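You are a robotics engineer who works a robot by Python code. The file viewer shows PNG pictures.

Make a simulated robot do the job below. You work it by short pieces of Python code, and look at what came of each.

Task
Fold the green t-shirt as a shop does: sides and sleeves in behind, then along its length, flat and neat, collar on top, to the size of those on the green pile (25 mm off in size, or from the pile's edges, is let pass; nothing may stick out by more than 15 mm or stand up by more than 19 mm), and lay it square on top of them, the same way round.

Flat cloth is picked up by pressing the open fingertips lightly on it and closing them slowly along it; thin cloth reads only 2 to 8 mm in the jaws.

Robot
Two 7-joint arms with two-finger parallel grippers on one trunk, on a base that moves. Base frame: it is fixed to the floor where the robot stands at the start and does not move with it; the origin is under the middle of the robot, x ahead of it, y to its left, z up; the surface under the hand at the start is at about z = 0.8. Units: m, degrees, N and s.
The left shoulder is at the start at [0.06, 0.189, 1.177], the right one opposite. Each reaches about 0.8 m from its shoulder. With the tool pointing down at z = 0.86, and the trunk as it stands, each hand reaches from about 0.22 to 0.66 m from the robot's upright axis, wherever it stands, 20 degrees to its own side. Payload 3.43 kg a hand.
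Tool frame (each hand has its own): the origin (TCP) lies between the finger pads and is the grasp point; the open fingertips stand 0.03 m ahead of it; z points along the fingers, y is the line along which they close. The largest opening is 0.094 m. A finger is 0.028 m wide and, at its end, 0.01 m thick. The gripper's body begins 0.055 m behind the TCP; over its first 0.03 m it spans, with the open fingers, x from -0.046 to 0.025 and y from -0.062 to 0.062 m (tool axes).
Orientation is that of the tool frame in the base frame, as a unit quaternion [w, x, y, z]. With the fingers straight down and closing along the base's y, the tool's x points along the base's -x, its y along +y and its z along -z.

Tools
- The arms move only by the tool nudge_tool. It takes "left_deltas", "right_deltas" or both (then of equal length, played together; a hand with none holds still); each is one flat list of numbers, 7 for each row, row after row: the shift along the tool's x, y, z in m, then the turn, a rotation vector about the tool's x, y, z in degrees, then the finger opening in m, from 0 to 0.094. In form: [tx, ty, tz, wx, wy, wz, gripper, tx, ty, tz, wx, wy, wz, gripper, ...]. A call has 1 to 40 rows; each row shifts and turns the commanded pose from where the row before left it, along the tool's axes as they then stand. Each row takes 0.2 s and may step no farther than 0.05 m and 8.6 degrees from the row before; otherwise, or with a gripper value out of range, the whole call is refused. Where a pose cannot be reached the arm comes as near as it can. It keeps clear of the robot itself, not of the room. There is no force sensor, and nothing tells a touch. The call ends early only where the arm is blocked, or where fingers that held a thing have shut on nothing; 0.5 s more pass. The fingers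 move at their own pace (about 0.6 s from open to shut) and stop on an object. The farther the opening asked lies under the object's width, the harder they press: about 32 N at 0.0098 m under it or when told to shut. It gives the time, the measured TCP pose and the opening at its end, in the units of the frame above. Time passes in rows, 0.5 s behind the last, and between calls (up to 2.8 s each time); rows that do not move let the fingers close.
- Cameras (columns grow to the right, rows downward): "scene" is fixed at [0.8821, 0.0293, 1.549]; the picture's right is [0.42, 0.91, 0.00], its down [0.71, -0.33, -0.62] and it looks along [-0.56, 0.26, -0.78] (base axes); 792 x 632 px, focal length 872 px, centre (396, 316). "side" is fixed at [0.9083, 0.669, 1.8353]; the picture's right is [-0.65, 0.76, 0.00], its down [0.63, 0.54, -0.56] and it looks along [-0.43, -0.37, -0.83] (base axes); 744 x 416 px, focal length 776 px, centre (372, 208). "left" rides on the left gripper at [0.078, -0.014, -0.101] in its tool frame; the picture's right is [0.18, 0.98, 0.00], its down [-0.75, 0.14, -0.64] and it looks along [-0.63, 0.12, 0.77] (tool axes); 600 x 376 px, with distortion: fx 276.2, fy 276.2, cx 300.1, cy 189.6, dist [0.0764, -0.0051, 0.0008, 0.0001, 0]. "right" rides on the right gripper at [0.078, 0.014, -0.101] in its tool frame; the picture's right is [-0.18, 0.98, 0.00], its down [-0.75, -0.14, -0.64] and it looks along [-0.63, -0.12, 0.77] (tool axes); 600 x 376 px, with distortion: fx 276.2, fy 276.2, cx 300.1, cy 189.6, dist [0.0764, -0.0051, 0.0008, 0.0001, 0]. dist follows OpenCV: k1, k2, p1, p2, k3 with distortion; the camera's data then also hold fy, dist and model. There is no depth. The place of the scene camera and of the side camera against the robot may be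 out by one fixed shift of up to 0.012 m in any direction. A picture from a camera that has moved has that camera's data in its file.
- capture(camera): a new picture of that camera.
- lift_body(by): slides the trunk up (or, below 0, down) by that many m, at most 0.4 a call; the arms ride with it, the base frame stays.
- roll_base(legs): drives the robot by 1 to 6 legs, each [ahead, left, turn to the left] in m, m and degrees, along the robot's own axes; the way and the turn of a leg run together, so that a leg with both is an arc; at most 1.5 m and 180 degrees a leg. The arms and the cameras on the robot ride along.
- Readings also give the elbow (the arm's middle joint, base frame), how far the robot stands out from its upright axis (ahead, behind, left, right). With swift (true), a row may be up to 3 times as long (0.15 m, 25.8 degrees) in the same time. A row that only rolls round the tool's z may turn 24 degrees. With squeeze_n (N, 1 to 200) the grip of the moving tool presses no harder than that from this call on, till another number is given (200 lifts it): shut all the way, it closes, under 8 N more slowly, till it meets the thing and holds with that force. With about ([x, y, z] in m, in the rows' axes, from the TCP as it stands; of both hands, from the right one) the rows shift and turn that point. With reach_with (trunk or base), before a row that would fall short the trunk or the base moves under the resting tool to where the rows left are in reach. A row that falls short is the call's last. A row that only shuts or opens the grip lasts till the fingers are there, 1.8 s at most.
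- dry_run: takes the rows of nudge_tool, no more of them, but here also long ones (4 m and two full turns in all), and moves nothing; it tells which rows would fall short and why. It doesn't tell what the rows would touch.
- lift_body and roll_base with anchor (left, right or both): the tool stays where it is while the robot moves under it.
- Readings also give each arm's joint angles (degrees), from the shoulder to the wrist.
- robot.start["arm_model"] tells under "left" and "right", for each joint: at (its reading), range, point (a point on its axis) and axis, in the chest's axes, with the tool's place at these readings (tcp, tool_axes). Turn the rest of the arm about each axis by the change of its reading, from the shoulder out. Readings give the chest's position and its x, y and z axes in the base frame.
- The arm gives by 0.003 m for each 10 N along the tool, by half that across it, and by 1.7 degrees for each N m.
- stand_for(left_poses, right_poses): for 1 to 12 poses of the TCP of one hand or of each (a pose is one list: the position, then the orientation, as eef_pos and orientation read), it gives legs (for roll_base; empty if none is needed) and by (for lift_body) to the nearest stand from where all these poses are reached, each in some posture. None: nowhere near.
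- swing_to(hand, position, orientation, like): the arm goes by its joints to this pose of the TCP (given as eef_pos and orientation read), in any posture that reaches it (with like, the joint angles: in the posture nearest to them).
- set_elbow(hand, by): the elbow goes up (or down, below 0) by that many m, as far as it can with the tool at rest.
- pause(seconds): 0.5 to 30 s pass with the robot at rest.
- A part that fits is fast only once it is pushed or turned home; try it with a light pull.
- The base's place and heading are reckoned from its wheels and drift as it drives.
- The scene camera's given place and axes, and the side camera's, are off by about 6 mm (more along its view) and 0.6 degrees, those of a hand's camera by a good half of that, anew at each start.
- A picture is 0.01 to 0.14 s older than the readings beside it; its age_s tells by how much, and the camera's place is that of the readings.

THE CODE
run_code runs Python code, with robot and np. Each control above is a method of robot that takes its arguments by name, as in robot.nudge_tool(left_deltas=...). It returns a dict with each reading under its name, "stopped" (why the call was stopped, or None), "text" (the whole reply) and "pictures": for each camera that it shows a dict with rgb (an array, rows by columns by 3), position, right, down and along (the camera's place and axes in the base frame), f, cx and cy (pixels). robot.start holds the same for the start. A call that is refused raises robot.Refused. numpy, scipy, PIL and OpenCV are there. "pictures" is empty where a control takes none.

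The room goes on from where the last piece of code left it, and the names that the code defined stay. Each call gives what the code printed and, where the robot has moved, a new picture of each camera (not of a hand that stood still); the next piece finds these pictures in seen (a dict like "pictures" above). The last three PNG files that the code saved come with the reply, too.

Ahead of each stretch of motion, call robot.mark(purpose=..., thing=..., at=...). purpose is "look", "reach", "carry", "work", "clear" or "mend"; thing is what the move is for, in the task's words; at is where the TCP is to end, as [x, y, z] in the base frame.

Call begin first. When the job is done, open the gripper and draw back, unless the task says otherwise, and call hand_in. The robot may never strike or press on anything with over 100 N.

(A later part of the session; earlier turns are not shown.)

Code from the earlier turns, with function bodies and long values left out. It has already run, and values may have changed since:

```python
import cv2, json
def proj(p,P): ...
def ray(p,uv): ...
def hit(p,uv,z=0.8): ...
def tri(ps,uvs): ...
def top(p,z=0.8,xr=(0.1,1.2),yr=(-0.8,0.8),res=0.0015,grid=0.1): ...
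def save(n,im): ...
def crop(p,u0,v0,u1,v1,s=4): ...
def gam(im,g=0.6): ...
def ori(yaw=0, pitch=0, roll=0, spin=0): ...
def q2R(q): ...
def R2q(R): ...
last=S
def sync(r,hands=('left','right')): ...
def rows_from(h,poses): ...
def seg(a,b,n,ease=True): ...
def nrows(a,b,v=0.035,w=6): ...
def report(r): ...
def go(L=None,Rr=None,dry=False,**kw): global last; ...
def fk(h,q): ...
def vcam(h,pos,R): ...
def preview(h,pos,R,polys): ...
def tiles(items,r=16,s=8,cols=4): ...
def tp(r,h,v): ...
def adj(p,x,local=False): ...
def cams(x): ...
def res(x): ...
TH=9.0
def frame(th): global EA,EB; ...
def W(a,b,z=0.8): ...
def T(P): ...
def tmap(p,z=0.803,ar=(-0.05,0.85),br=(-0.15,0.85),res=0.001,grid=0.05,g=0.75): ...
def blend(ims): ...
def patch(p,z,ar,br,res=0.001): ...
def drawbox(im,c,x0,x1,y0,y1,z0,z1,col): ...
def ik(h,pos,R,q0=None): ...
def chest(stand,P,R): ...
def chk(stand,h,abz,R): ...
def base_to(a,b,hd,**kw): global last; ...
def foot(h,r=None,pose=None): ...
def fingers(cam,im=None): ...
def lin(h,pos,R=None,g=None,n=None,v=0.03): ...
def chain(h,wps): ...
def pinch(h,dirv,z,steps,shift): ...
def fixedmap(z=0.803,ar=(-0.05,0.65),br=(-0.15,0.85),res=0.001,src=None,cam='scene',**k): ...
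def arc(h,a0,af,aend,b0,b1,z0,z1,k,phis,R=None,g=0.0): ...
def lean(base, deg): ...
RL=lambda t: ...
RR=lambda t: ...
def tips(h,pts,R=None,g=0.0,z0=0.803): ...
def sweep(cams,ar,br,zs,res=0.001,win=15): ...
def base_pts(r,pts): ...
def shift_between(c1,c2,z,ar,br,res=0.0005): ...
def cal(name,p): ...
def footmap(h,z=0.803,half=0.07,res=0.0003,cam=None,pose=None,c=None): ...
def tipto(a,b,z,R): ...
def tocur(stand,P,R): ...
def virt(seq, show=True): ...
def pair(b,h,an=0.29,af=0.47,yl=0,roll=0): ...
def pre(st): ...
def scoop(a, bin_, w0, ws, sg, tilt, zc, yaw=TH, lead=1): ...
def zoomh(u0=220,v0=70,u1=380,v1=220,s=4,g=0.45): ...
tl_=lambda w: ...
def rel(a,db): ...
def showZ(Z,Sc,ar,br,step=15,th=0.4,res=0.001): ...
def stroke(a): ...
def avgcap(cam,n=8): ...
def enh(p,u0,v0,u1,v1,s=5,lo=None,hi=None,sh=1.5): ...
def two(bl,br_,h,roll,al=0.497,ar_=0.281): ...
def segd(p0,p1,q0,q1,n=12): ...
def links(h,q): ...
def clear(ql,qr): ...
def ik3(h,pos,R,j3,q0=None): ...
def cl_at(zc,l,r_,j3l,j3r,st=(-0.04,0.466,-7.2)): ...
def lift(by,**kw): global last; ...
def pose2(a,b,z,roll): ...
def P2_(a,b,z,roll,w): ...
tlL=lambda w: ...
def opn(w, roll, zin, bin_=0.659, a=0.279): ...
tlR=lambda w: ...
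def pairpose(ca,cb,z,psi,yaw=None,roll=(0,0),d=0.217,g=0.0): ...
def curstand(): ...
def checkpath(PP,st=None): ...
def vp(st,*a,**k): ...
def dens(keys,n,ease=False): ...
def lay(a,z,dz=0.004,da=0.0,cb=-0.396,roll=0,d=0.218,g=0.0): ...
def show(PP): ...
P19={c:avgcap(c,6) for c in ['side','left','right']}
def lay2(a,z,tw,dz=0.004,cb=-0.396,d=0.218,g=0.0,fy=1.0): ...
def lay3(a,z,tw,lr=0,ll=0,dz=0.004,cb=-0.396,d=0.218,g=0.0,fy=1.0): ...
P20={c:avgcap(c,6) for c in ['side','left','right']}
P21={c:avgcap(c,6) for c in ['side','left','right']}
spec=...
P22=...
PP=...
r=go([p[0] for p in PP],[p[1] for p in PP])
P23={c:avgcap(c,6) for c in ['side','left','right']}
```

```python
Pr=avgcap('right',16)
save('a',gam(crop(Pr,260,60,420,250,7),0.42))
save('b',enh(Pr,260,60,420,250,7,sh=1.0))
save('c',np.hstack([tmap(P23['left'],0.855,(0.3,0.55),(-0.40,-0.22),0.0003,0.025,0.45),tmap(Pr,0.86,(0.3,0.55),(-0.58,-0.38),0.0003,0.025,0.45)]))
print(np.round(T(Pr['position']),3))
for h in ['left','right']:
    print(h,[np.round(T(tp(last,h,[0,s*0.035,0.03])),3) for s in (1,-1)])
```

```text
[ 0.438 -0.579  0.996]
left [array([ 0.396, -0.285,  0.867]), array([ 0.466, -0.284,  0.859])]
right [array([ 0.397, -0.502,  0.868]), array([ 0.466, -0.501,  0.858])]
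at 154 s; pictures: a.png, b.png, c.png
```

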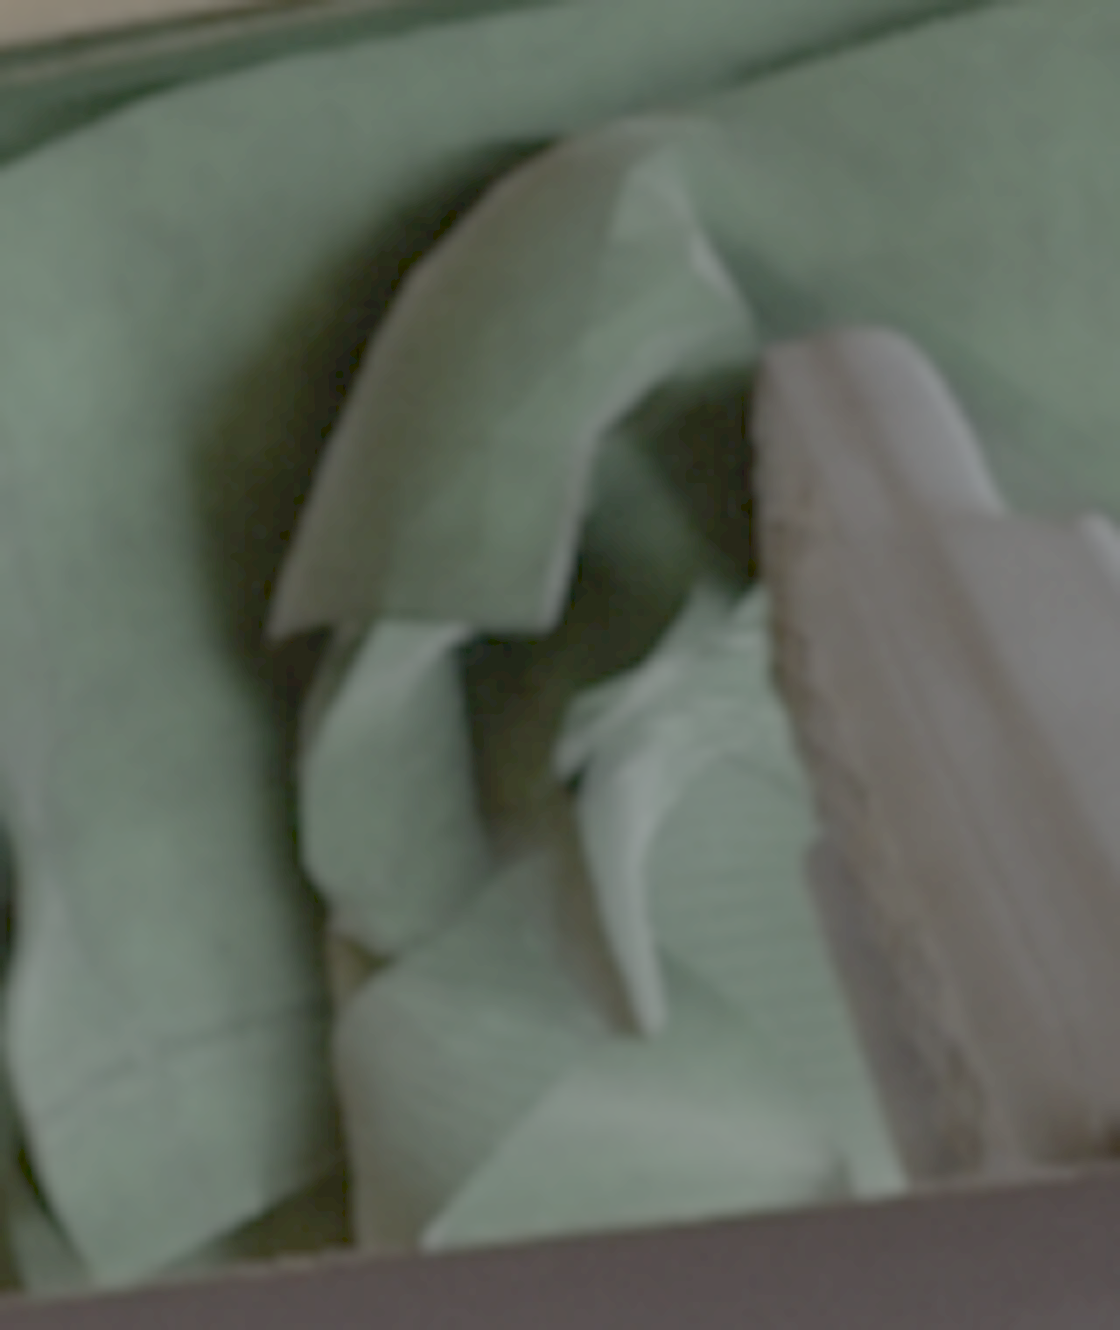

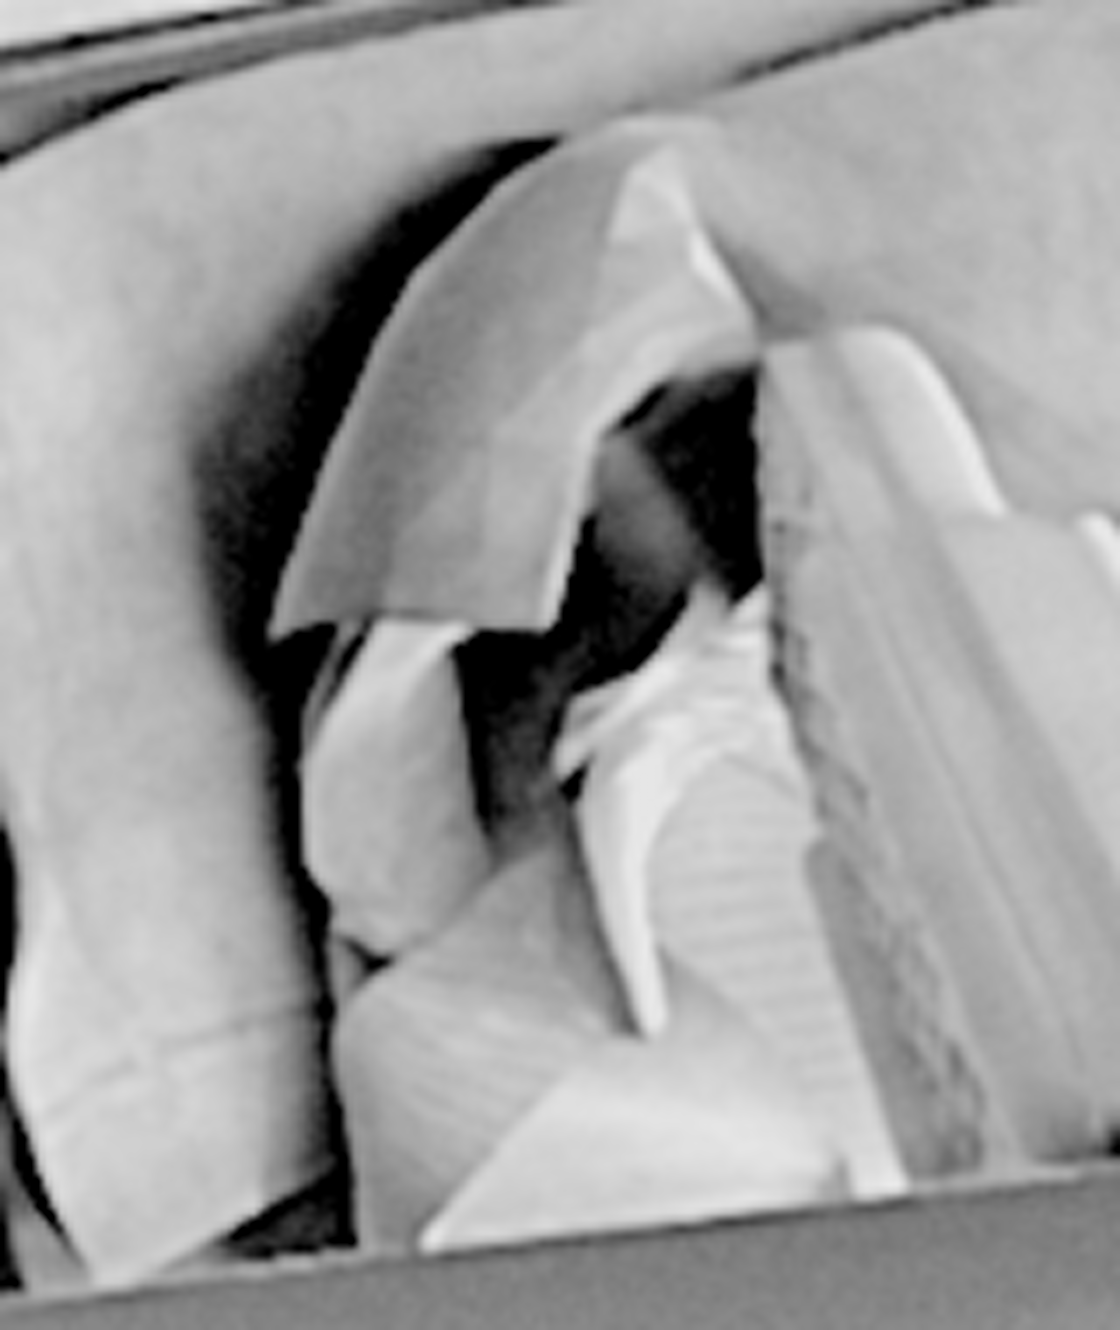

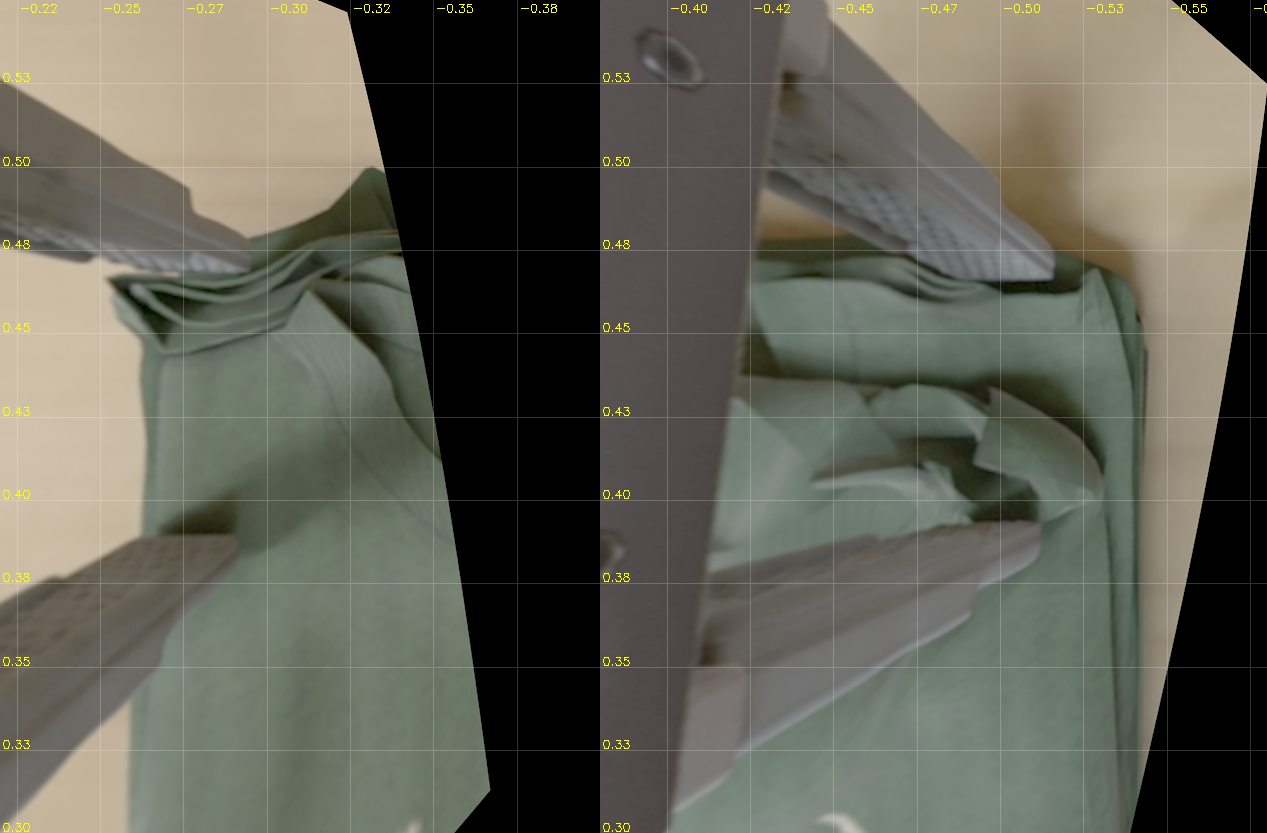

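```python
def rear(a,b,z,ln,w,yaw=91.0):
    R=lean(ori(TH+yaw,0,0),ln)
    return (W(a,b,z)-R.apply([0,w/2,0.03]),R,w)
Ls=[rear(0.403,-0.286,0.867,-6,0.07),rear(0.414,-0.286,0.866,-4,0.065),rear(0.426,-0.286,0.865,-2,0.06),rear(0.436,-0.286,0.864,-1,0.055),rear(0.442,-0.286,0.863,0,0.055)]
Rs=[rear(0.404,-0.504,0.867,-7,0.07),rear(0.415,-0.504,0.866,-6,0.065),rear(0.427,-0.504,0.865,-5,0.06),rear(0.437,-0.504,0.864,-4,0.055),rear(0.443,-0.504,0.863,-4,0.055)]
r=go(Ls,Rs,dry=True)
if 'every row' in r['text']:
    robot.mark(purpose='work',thing='green t-shirt',at=[float(x) for x in Rs[-1][0]])
    r=go(Ls,Rs)
    P24={c:avgcap(c,8) for c in ['side','left','right']}
    save('a',gam(crop(P24['side'],0,0,130,180,4),0.5))
    save('b',np.hstack([gam(crop(P24['left'],220,0,500,220,3),0.45),gam(crop(P24['right'],220,30,500,250,3),0.45)]))
    save('c',np.hstack([tmap(P24['left'],0.855,(0.3,0.55),(-0.40,-0.22),0.0003,0.025,0.45),tmap(P24['right'],0.855,(0.3,0.55),(-0.58,-0.38),0.0003,0.025,0.45)]))
```

```text
every row is in reach
t 155.0 stopped None base [0.3093, -0.3881, 8.9] chest [0.3101, -0.3903, 1.2383]
  left [ 0.8596 -0.3146  0.8933] err mm [1.3 1.1 0.3] ang 0.3 w 0.0545 j [-21.8, 75.2, 8.1, 50.8, 0.3, 45.7, 112.6]
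  right [ 0.8947 -0.5278  0.8907] err mm [-0.7  2.7 -0.3] ang 0.3 w 0.0554 j [4.2, 73.2, 4.7, 62.5, -0.6, 43.7, -94.8]
at 155 s; pictures: scene, right, left, side, a.png, b.png, c.png
```

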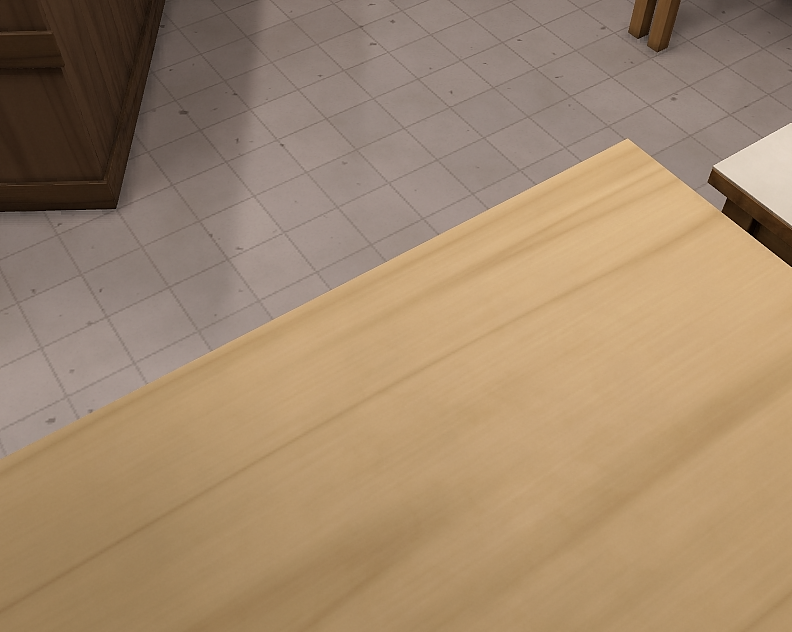

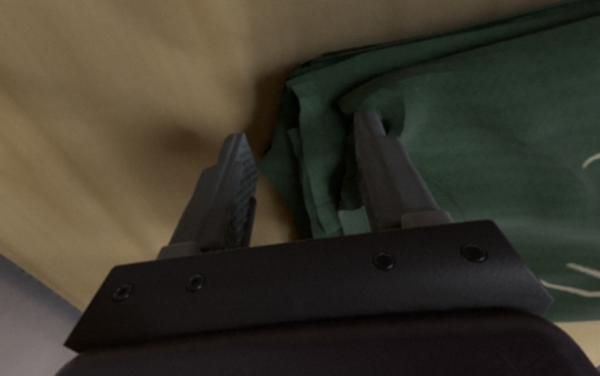

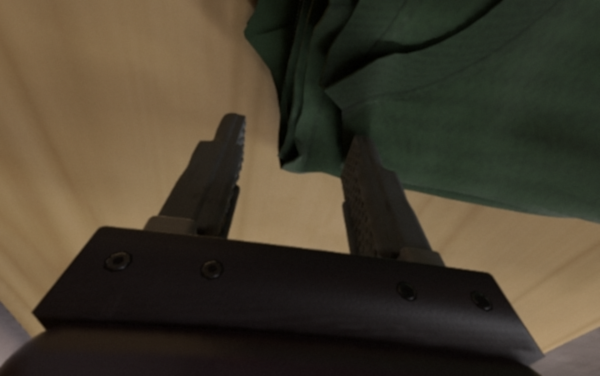

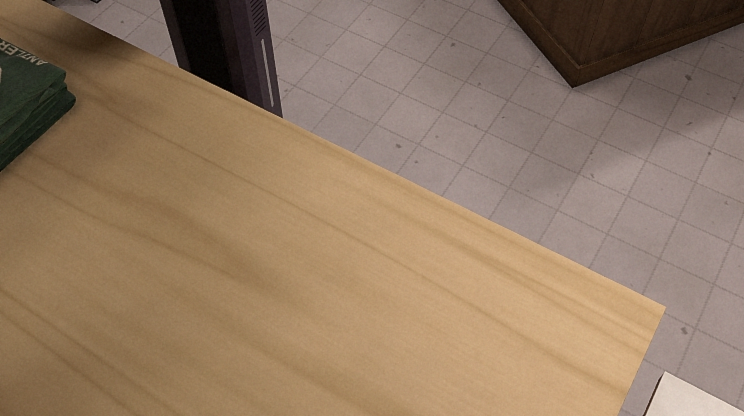

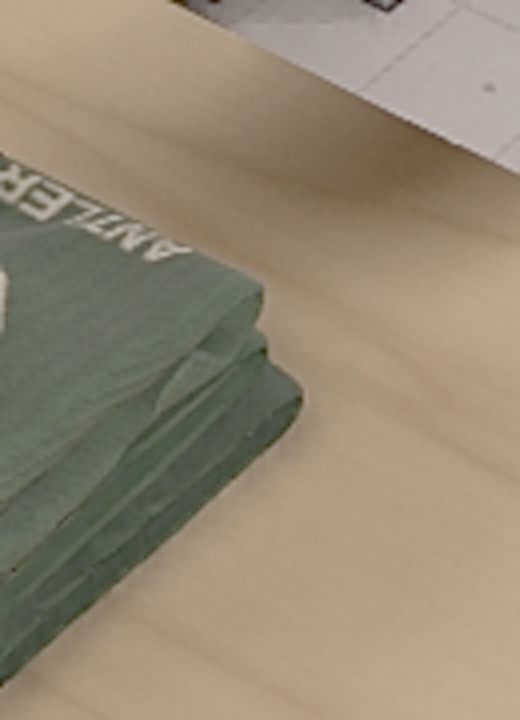

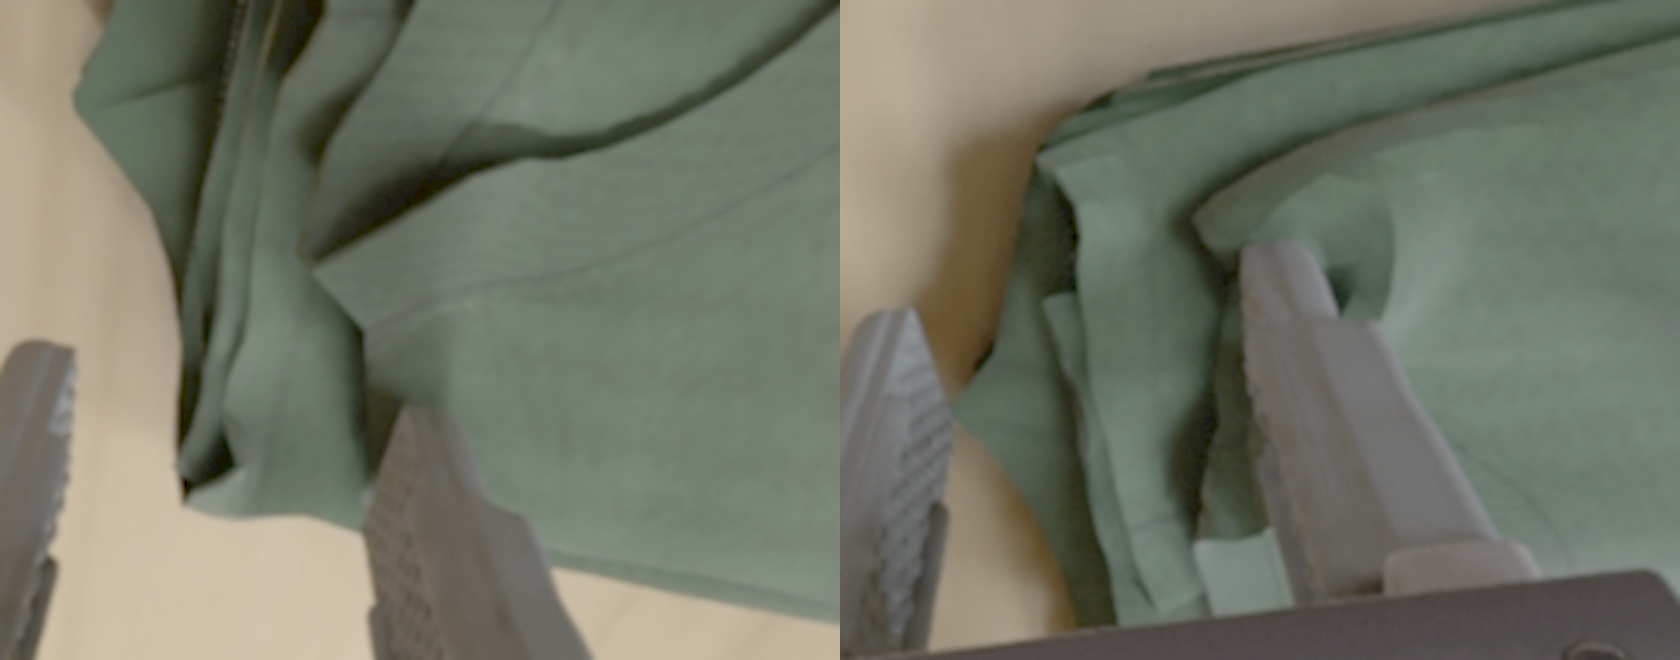

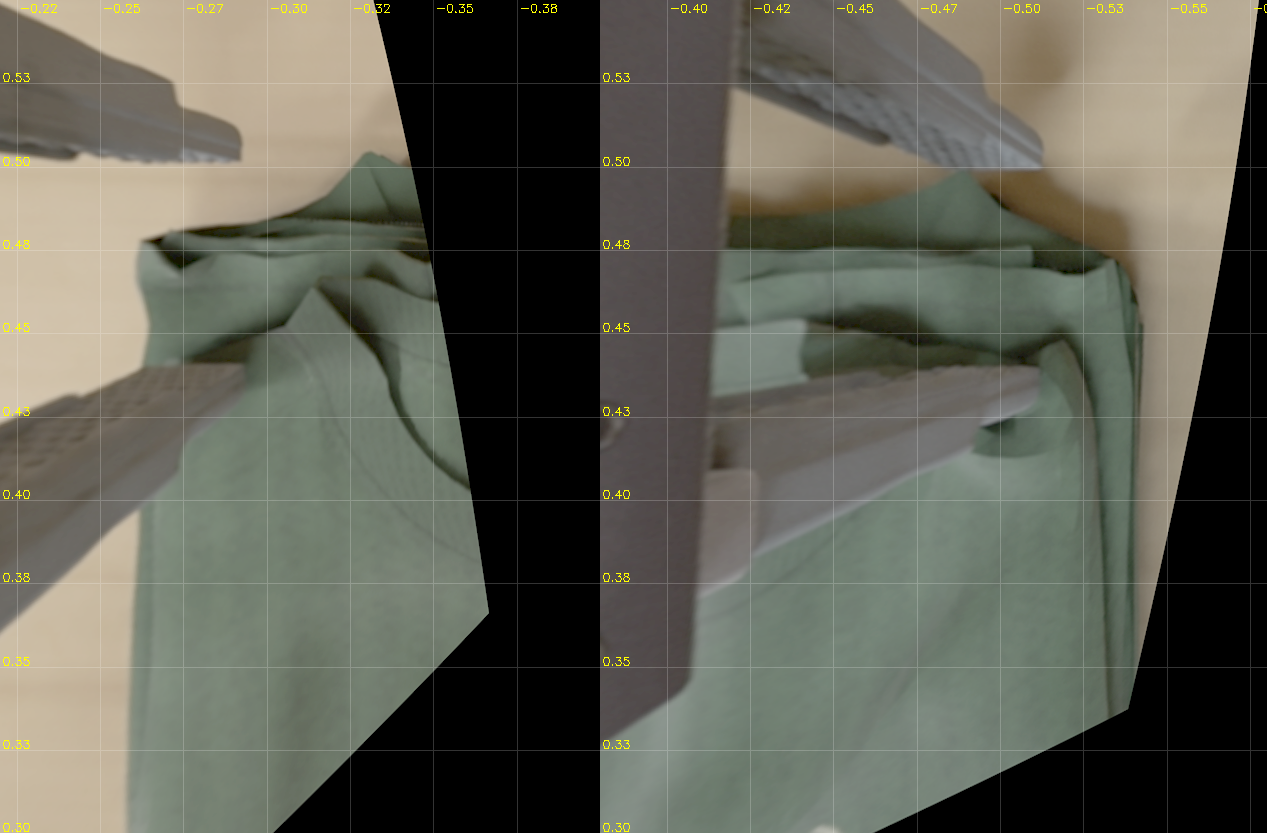

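```python
L0,L1=P23['left'],P24['left']
for nm,u0,u1 in [('collar pt',(170+218/3-.33,240/3-.33),(220+312/3-.33,272/3-.33)),('collar seam',(170+287/3-.33,297/3-.33),(220+365/3-.33,330/3-.33)),('pile collar',(147.5,10),(220+74/3,100/3))]:
    X,e=tri([L0,L1],[np.array(u0),np.array(u1)]); print(nm,np.round(T(X),3),e)
print(np.round(T(L0['position']),3),np.round(T(L1['position']),3))
```

```text
collar pt [ 0.463 -0.311  0.851] [array([-0. , -1.6]), array([-0.2,  1.5])]
collar seam [ 0.451 -0.303  0.85 ] [array([ 0. , -0.9]), array([-0.1,  0.9])]
pile collar [ 0.508 -0.325  0.826] [array([0.1, 2.1]), array([ 0.2, -1.7])]
[ 0.461 -0.361  0.991] [ 0.486 -0.361  0.994]
at 155 s; pictures: none, as the robot has not moved
```

```python
ar=(0.33,0.50); br=(-0.35,-0.25)
Z,Sc=sweep([P23['left'],P24['left']],ar,br,np.arange(0.82,0.885,0.001)); showZ(Z,Sc,ar,br,10,0.5)
ar=(0.33,0.50); br=(-0.55,-0.43)
Z,Sc=sweep([Pr,P24['right']],ar,br,np.arange(0.82,0.885,0.001)); showZ(Z,Sc,ar,br,10,0.5)
save('a',enh(P24['right'],260,40,460,250,6,sh=1.0))
save('b',enh(P24['left'],240,0,460,210,6,sh=1.0))
```

```text
b: -250 -260 -270 -280 -290 -300 -310 -320 -330 -340
0.500    .    .    .    .   20   20   29    .    .    .
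0.490    .    .    .   20   20   24   31    .    .    .
0.480    .    .    .   23   27   30    .    .    .    .
0.470    .    .    .    .    .    .    .    .    .    .
0.460    .    .    .    .    .    .    .   48   50    .
0.450   42    .    .    .    .   50   46   46   55   67
0.440   44    .    .    .    .    .    .   44   50   67
0.430    .    .    .    .    .    .    .    .    .   62
0.420    .    .    .    .    .    .   41   57    .    .
0.410    .    .    .    .    .    .    .    .    .    .
0.400    .    .    .    .    .    .    .    .    .    .
0.390    .    .    .    .    .    .    .    .   64   73
0.380    .    .    .    .    .    .   76   84   62   62
0.370    .    .    .    .    .   60   68   76   55   54
0.360    .    .    .    .    .   54   61   65   49   47
0.350    .    .    .   85   66   44   59   55   37   30
0.340   39    .   74   85   66   37   54   45   30   26
   b: -430 -440 -450 -460 -470 -480 -490 -500 -510 -520 -530 -540
0.500    .    .    .    .    .    .    .    .   20   20   20   20
0.490    .    .    .    .    .    .    .    .   20   20   20   25
0.480    .    .    .    .    .    .    .    .    .   20   20   35
0.470   51    .    .    .    .    .    .   21    .    .   20   32
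0.460    .    .    .    .    .    .    .    .    .    .   20   37
0.450    .    .    .    .    .    .    .    .    .    .   20   42
0.440    .    .    .    .    .    .    .    .    .    .   20   42
0.430   25   27   31    .    .    .    .    .    .    .   20   39
0.420    .    .    .    .    .    .    .    .    .    .   20   44
0.410   76   81    .    .    .    .    .    .    .   20   23   48
0.400   76   80    .    .    .    .    .    .    .   20   25   48
0.390    .    .    .    .    .    .    .    .    .   20   30   55
0.380   47    .    .    .    .    .    .    .    .   20   24   78
0.370    .    .    .    .    .    .    .    .    .   20   20    .
0.360    .    .    .    .    .    .    .    .   62   20   20    .
0.350    .    .    .    .    .    .    .   56   59   20    .    .
0.340    .    .    .    .    .    .   61   59   59   20    .    .
at 155 s; pictures: a.png, b.png
```

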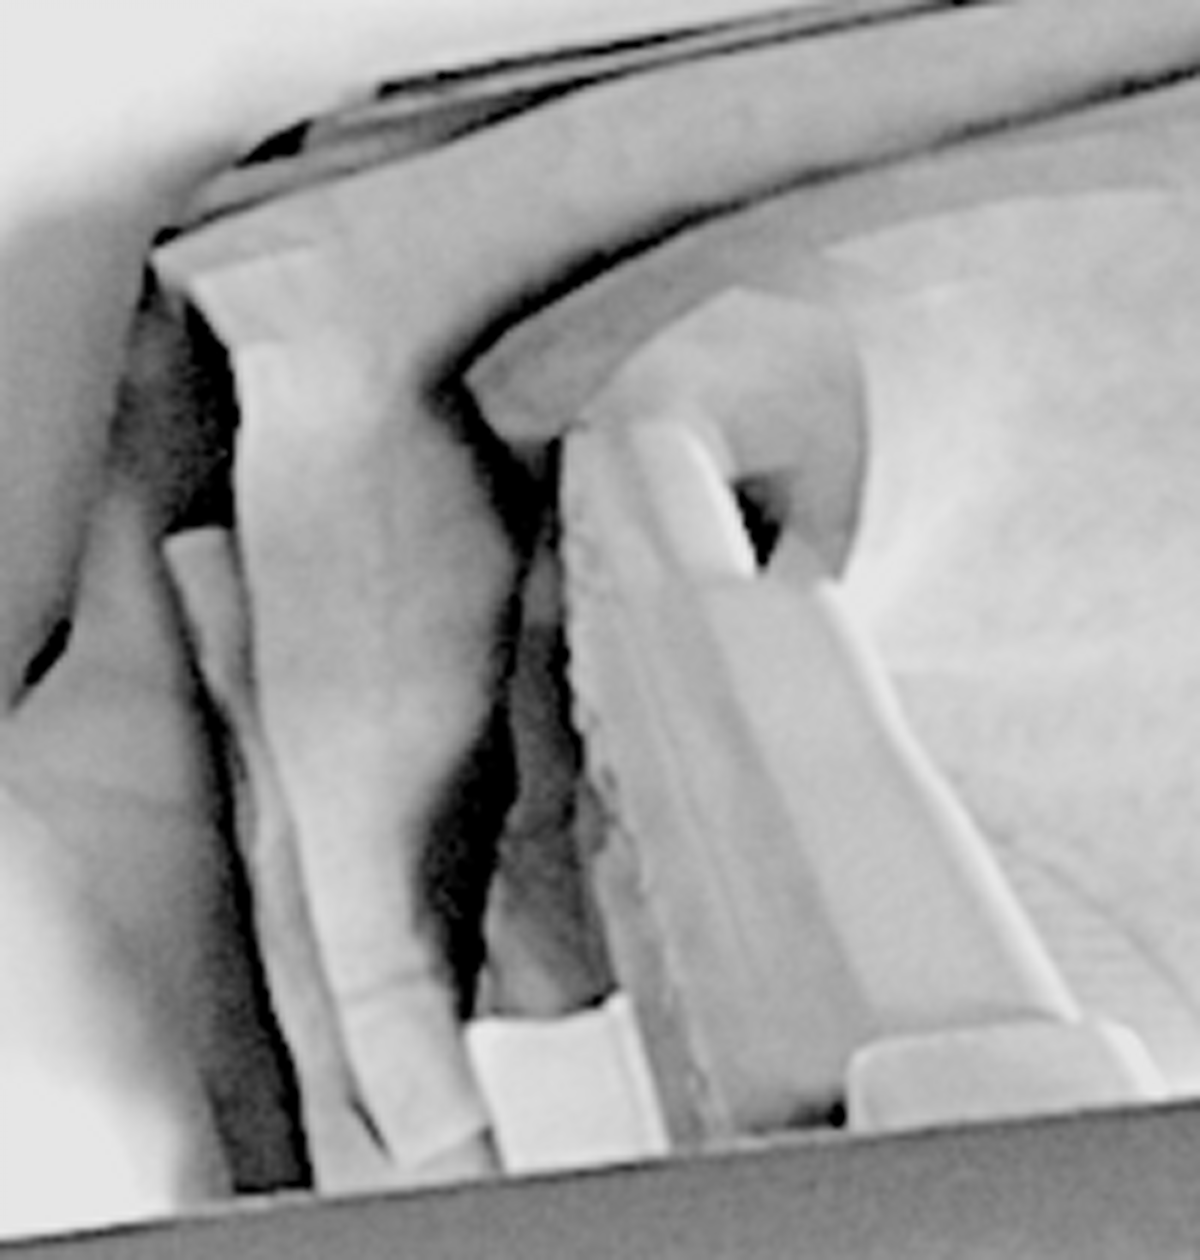

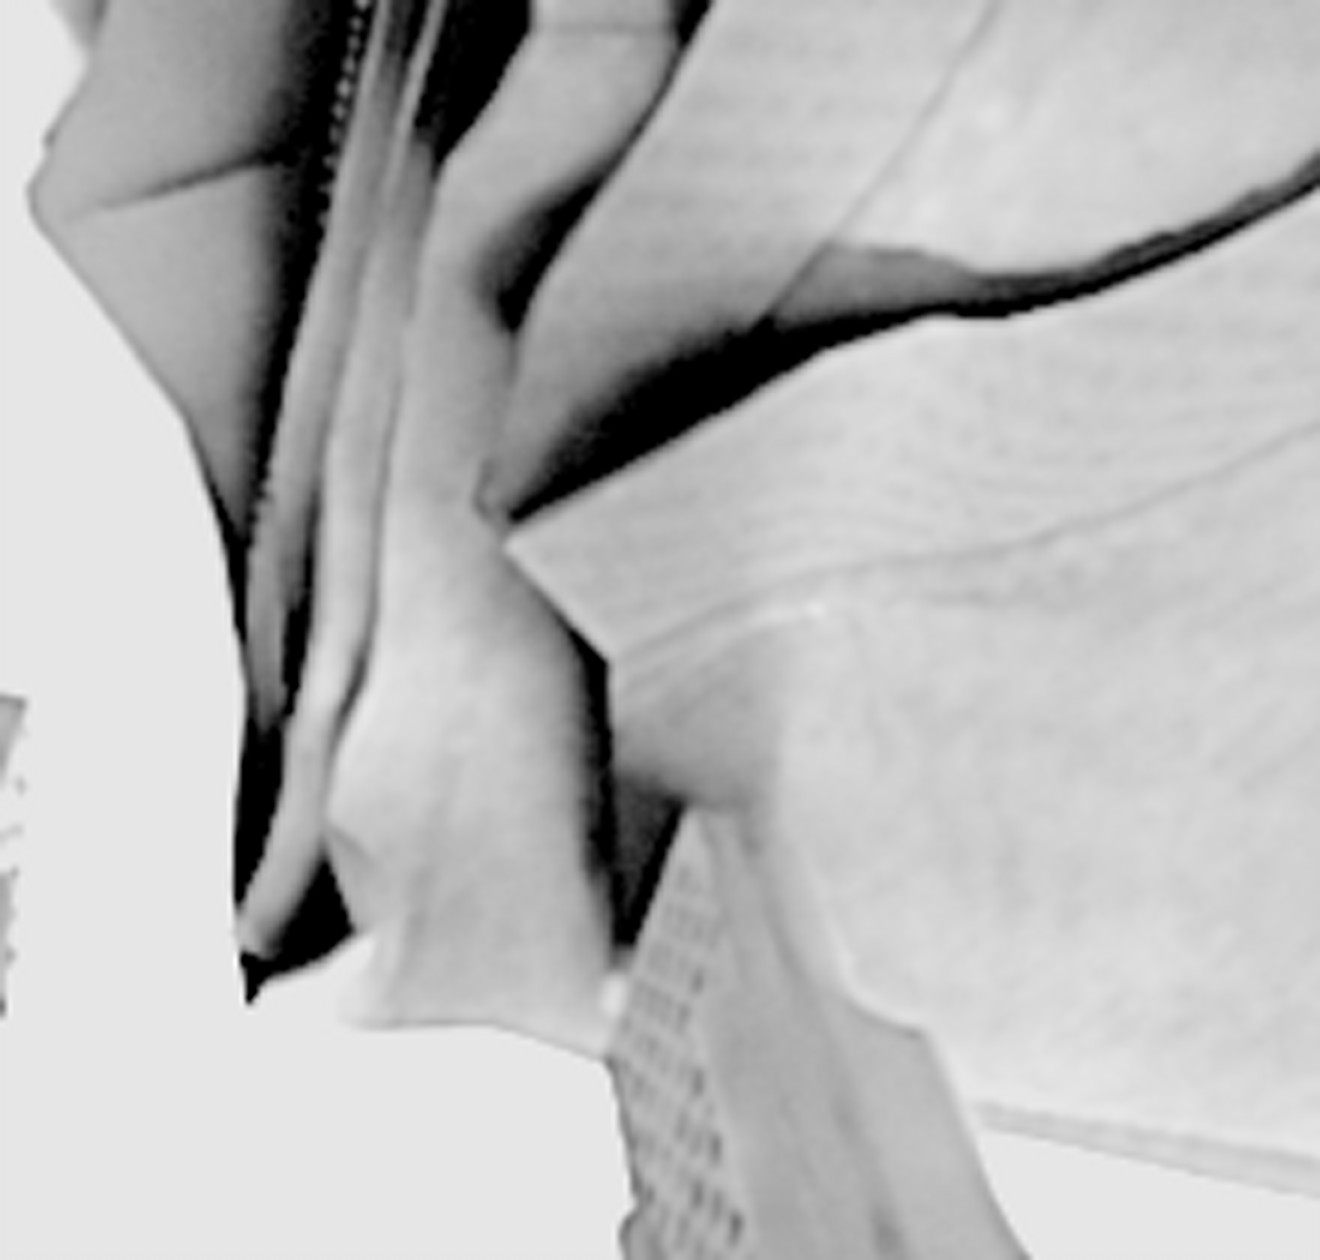

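```python
def zc(p,u,v,r=20,s=12):
    u0,v0=int(u)-r,int(v)-r
    im=cv2.copyMakeBorder(p['rgb'],r+5,r+5,r+5,r+5,cv2.BORDER_CONSTANT)[v0+r+5:v0+3*r+5,u0+r+5:u0+3*r+5]
    im=gam(cv2.resize(im,None,fx=s,fy=s,interpolation=cv2.INTER_CUBIC),0.5)
    cv2.drawMarker(im,(int((u-u0+0.5)*s),int((v-v0+0.5)*s)),(255,0,0),cv2.MARKER_CROSS,14,1)
    return im
ps=[P19['right'],P20['right'],P21['right'],P22['right'],P24['right']]
rowsI=[]
for z in (0.828,):
    X=W(0.492,-0.474,z)
    rowsI.append(np.hstack([zc(p,*proj(p,X),14,10) for p in ps]))
    X=W(0.465,-0.53,z)
    rowsI.append(np.hstack([zc(p,*proj(p,X),14,10) for p in ps]))
ps=[P20['right'],P20['left'],P22['left'],P23['left'],P24['left']]
X=W(0.49,-0.325,0.828); rowsI.append(np.hstack([zc(p,*np.clip(proj(p,X),0,375),14,10) for p in ps]))
save('a',np.vstack(rowsI))
for p in [P19['right'],P20['right'],P21['right'],P22['right'],P24['right']]: print(np.round(proj(p,W(0.492,-0.474,0.828)),1))
```

```text
[79.6 90.1]
[ 52.5 157.7]
[176.8 171.2]
[213.2 178.7]
[273.7 160.6]
at 155 s; pictures: a.png
```

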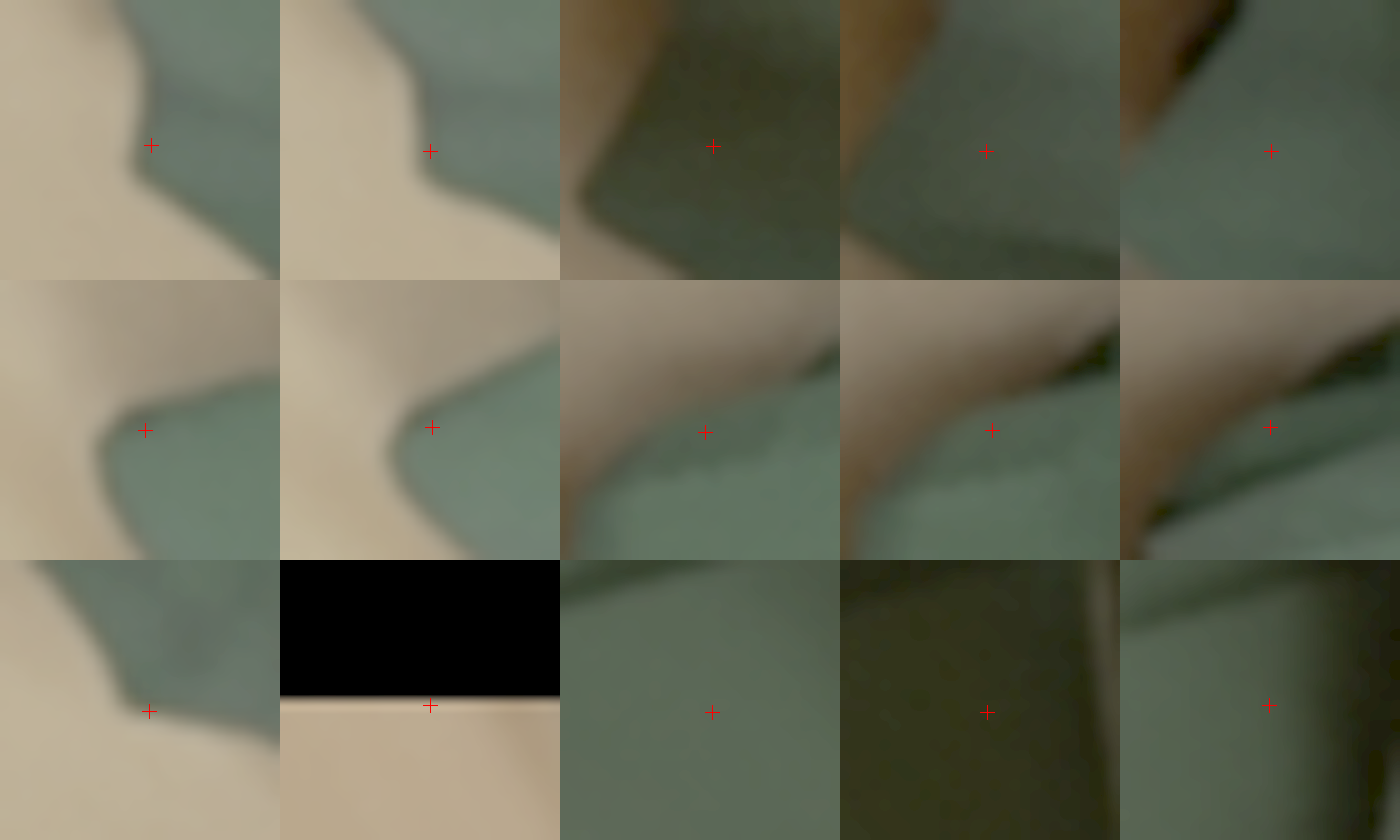

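```python
ps=[P19['right'],P20['right'],P21['right'],P22['right'],P24['right']]
uv=[np.array(x) for x in [(77.8,92.5),(51.5,160.3),(163.5,176.8),(198.3,186),(257.3,163.3)]]
X,e=tri(ps,uv); print(np.round(T(X),4),e)
X,e=tri(ps[2:],uv[2:]); print(np.round(T(X),4),e)
for p,u in zip(ps,uv): print([np.round(T(hit(p,u,z)),3).tolist() for z in (0.82,0.828,0.836)])
ps=[P22['left'],P23['left'],P24['left']]; uv=[np.array(x) for x in [(137.5,11),(147.5,10),(244.3,33.5)]]
X,e=tri(ps,uv); print(np.round(T(X),4),e)
for p,u in zip(ps,uv): print([np.round(T(hit(p,u,z)),3).tolist() for z in (0.82,0.828,0.836)])
save('a',np.hstack([tmap(P21['left'],0.83,(0.35,0.55),(-0.40,-0.22),0.0004,0.025,0.45),tmap(P21['right'],0.83,(0.35,0.55),(-0.58,-0.38),0.0004,0.025,0.45)]))
save('b',np.hstack([tmap(P24['left'],0.845,(0.35,0.55),(-0.40,-0.22),0.0004,0.025,0.45),tmap(P24['right'],0.845,(0.35,0.55),(-0.58,-0.38),0.0004,0.025,0.45)]))
```

```text
[ 0.5056 -0.4681  0.8199] [array([-0.5,  0.8]), array([-0.4,  1. ]), array([ 1. , -1.4]), array([ 0.5, -3.4]), array([0.2, 1.2])]
[ 0.5046 -0.4702  0.8246] [array([-0.4, -0.2]), array([-0.3, -1.9]), array([0.5, 2.2])]
[[0.504, -0.469, 0.82], [0.497, -0.471, 0.828], [0.491, -0.473, 0.836]]
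[[0.504, -0.469, 0.82], [0.497, -0.471, 0.828], [0.49, -0.473, 0.836]]
[[0.507, -0.467, 0.82], [0.503, -0.472, 0.828], [0.499, -0.477, 0.836]]
[[0.507, -0.465, 0.82], [0.504, -0.471, 0.828], [0.5, -0.476, 0.836]]
[[0.506, -0.469, 0.82], [0.504, -0.474, 0.828], [0.502, -0.479, 0.836]]
[ 0.508  -0.325   0.8265] [array([0.7, 1.2]), array([-0.5,  1.6]), array([ 0.3, -2.3])]
[[0.51, -0.324, 0.82], [0.508, -0.326, 0.828], [0.505, -0.328, 0.836]]
[[0.51, -0.324, 0.82], [0.507, -0.326, 0.828], [0.505, -0.328, 0.836]]
[[0.509, -0.322, 0.82], [0.508, -0.324, 0.828], [0.507, -0.326, 0.836]]
at 155 s; pictures: a.png, b.png
```

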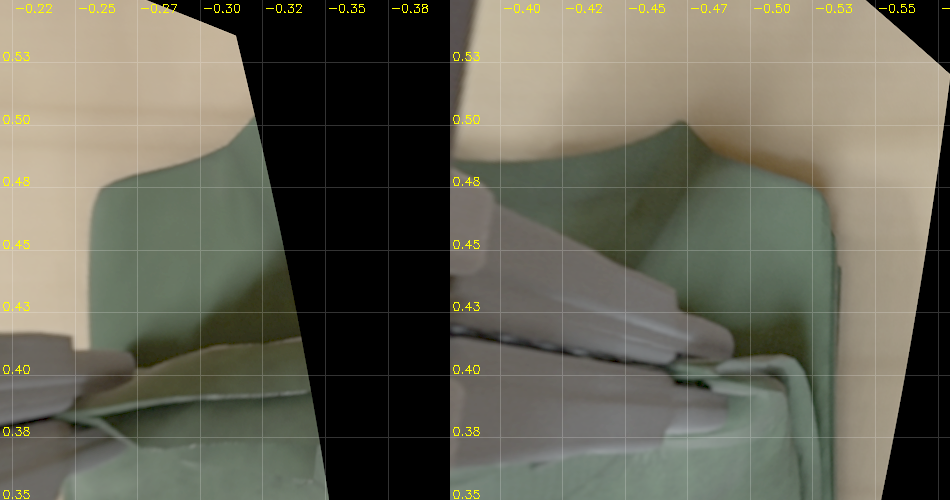

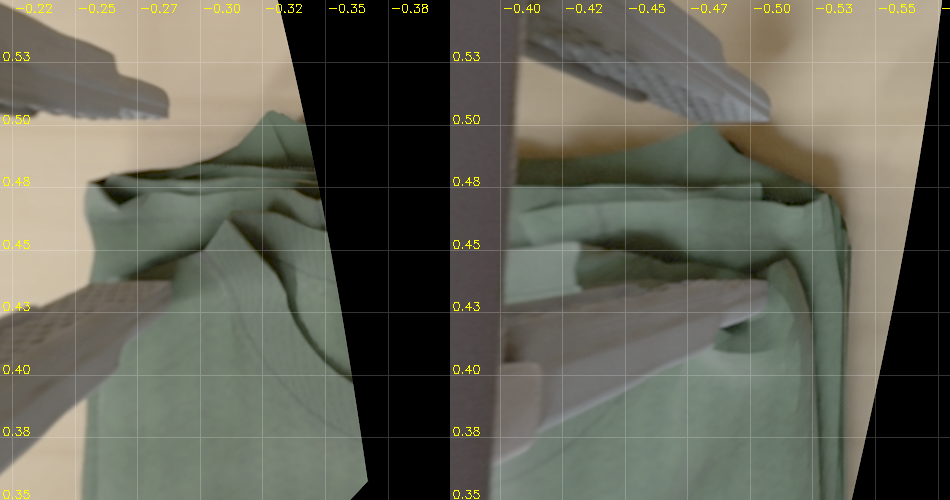

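```python
Ls=[rear(0.440,-0.286,0.855,0,0.055),rear(0.439,-0.286,0.847,0,0.055),rear(0.439,-0.286,0.843,0,0.055),rear(0.443,-0.286,0.843,0.5,0.055),rear(0.449,-0.286,0.843,1,0.055),rear(0.453,-0.286,0.843,1,0.055)]
Rs=[rear(0.442,-0.504,0.855,-3,0.055),rear(0.441,-0.504,0.847,-2,0.055),rear(0.441,-0.504,0.843,-1,0.055),rear(0.445,-0.504,0.843,0,0.055),rear(0.451,-0.504,0.843,0,0.055),rear(0.455,-0.504,0.843,0,0.055)]
r=go(Ls,Rs,dry=True)
def look(tag,z=0.845):
    P={c:avgcap(c,8) for c in ['side','left','right']}
    save('a',gam(crop(P['side'],0,0,130,180,4),0.5))
    save('b',np.hstack([gam(crop(P['left'],220,0,500,220,3),0.45),gam(crop(P['right'],220,30,500,250,3),0.45)]))
    save('c',np.hstack([tmap(P['left'],z,(0.30,0.55),(-0.40,-0.22),0.0004,0.025,0.45),tmap(P['right'],z,(0.30,0.55),(-0.58,-0.38),0.0004,0.025,0.45)]))
    return P
if 'every row' in r['text']:
    robot.mark(purpose='work',thing='green t-shirt',at=[float(x) for x in Rs[-1][0]])
    r=go(Ls,Rs)
    P25=look('')
```

```text
every row is in reach
t 156.6 stopped None base [0.3092, -0.3881, 8.9] chest [0.3077, -0.3905, 1.2384]
  left [ 0.8681 -0.3131  0.8758] err mm [-0.5  0.9  2.3] ang 0.5 w 0.0548 j [-21.5, 80.9, 6.1, 45.2, 0.1, 47.0, 112.4]
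  right [ 0.9031 -0.5267  0.8749] err mm [-2.1  2.3  1.9] ang 0.7 w 0.0557 j [4.3, 75.2, 5.4, 61.0, -0.2, 39.0, -95.2]
at 158 s; pictures: scene, right, left, side, a.png, b.png, c.png
```

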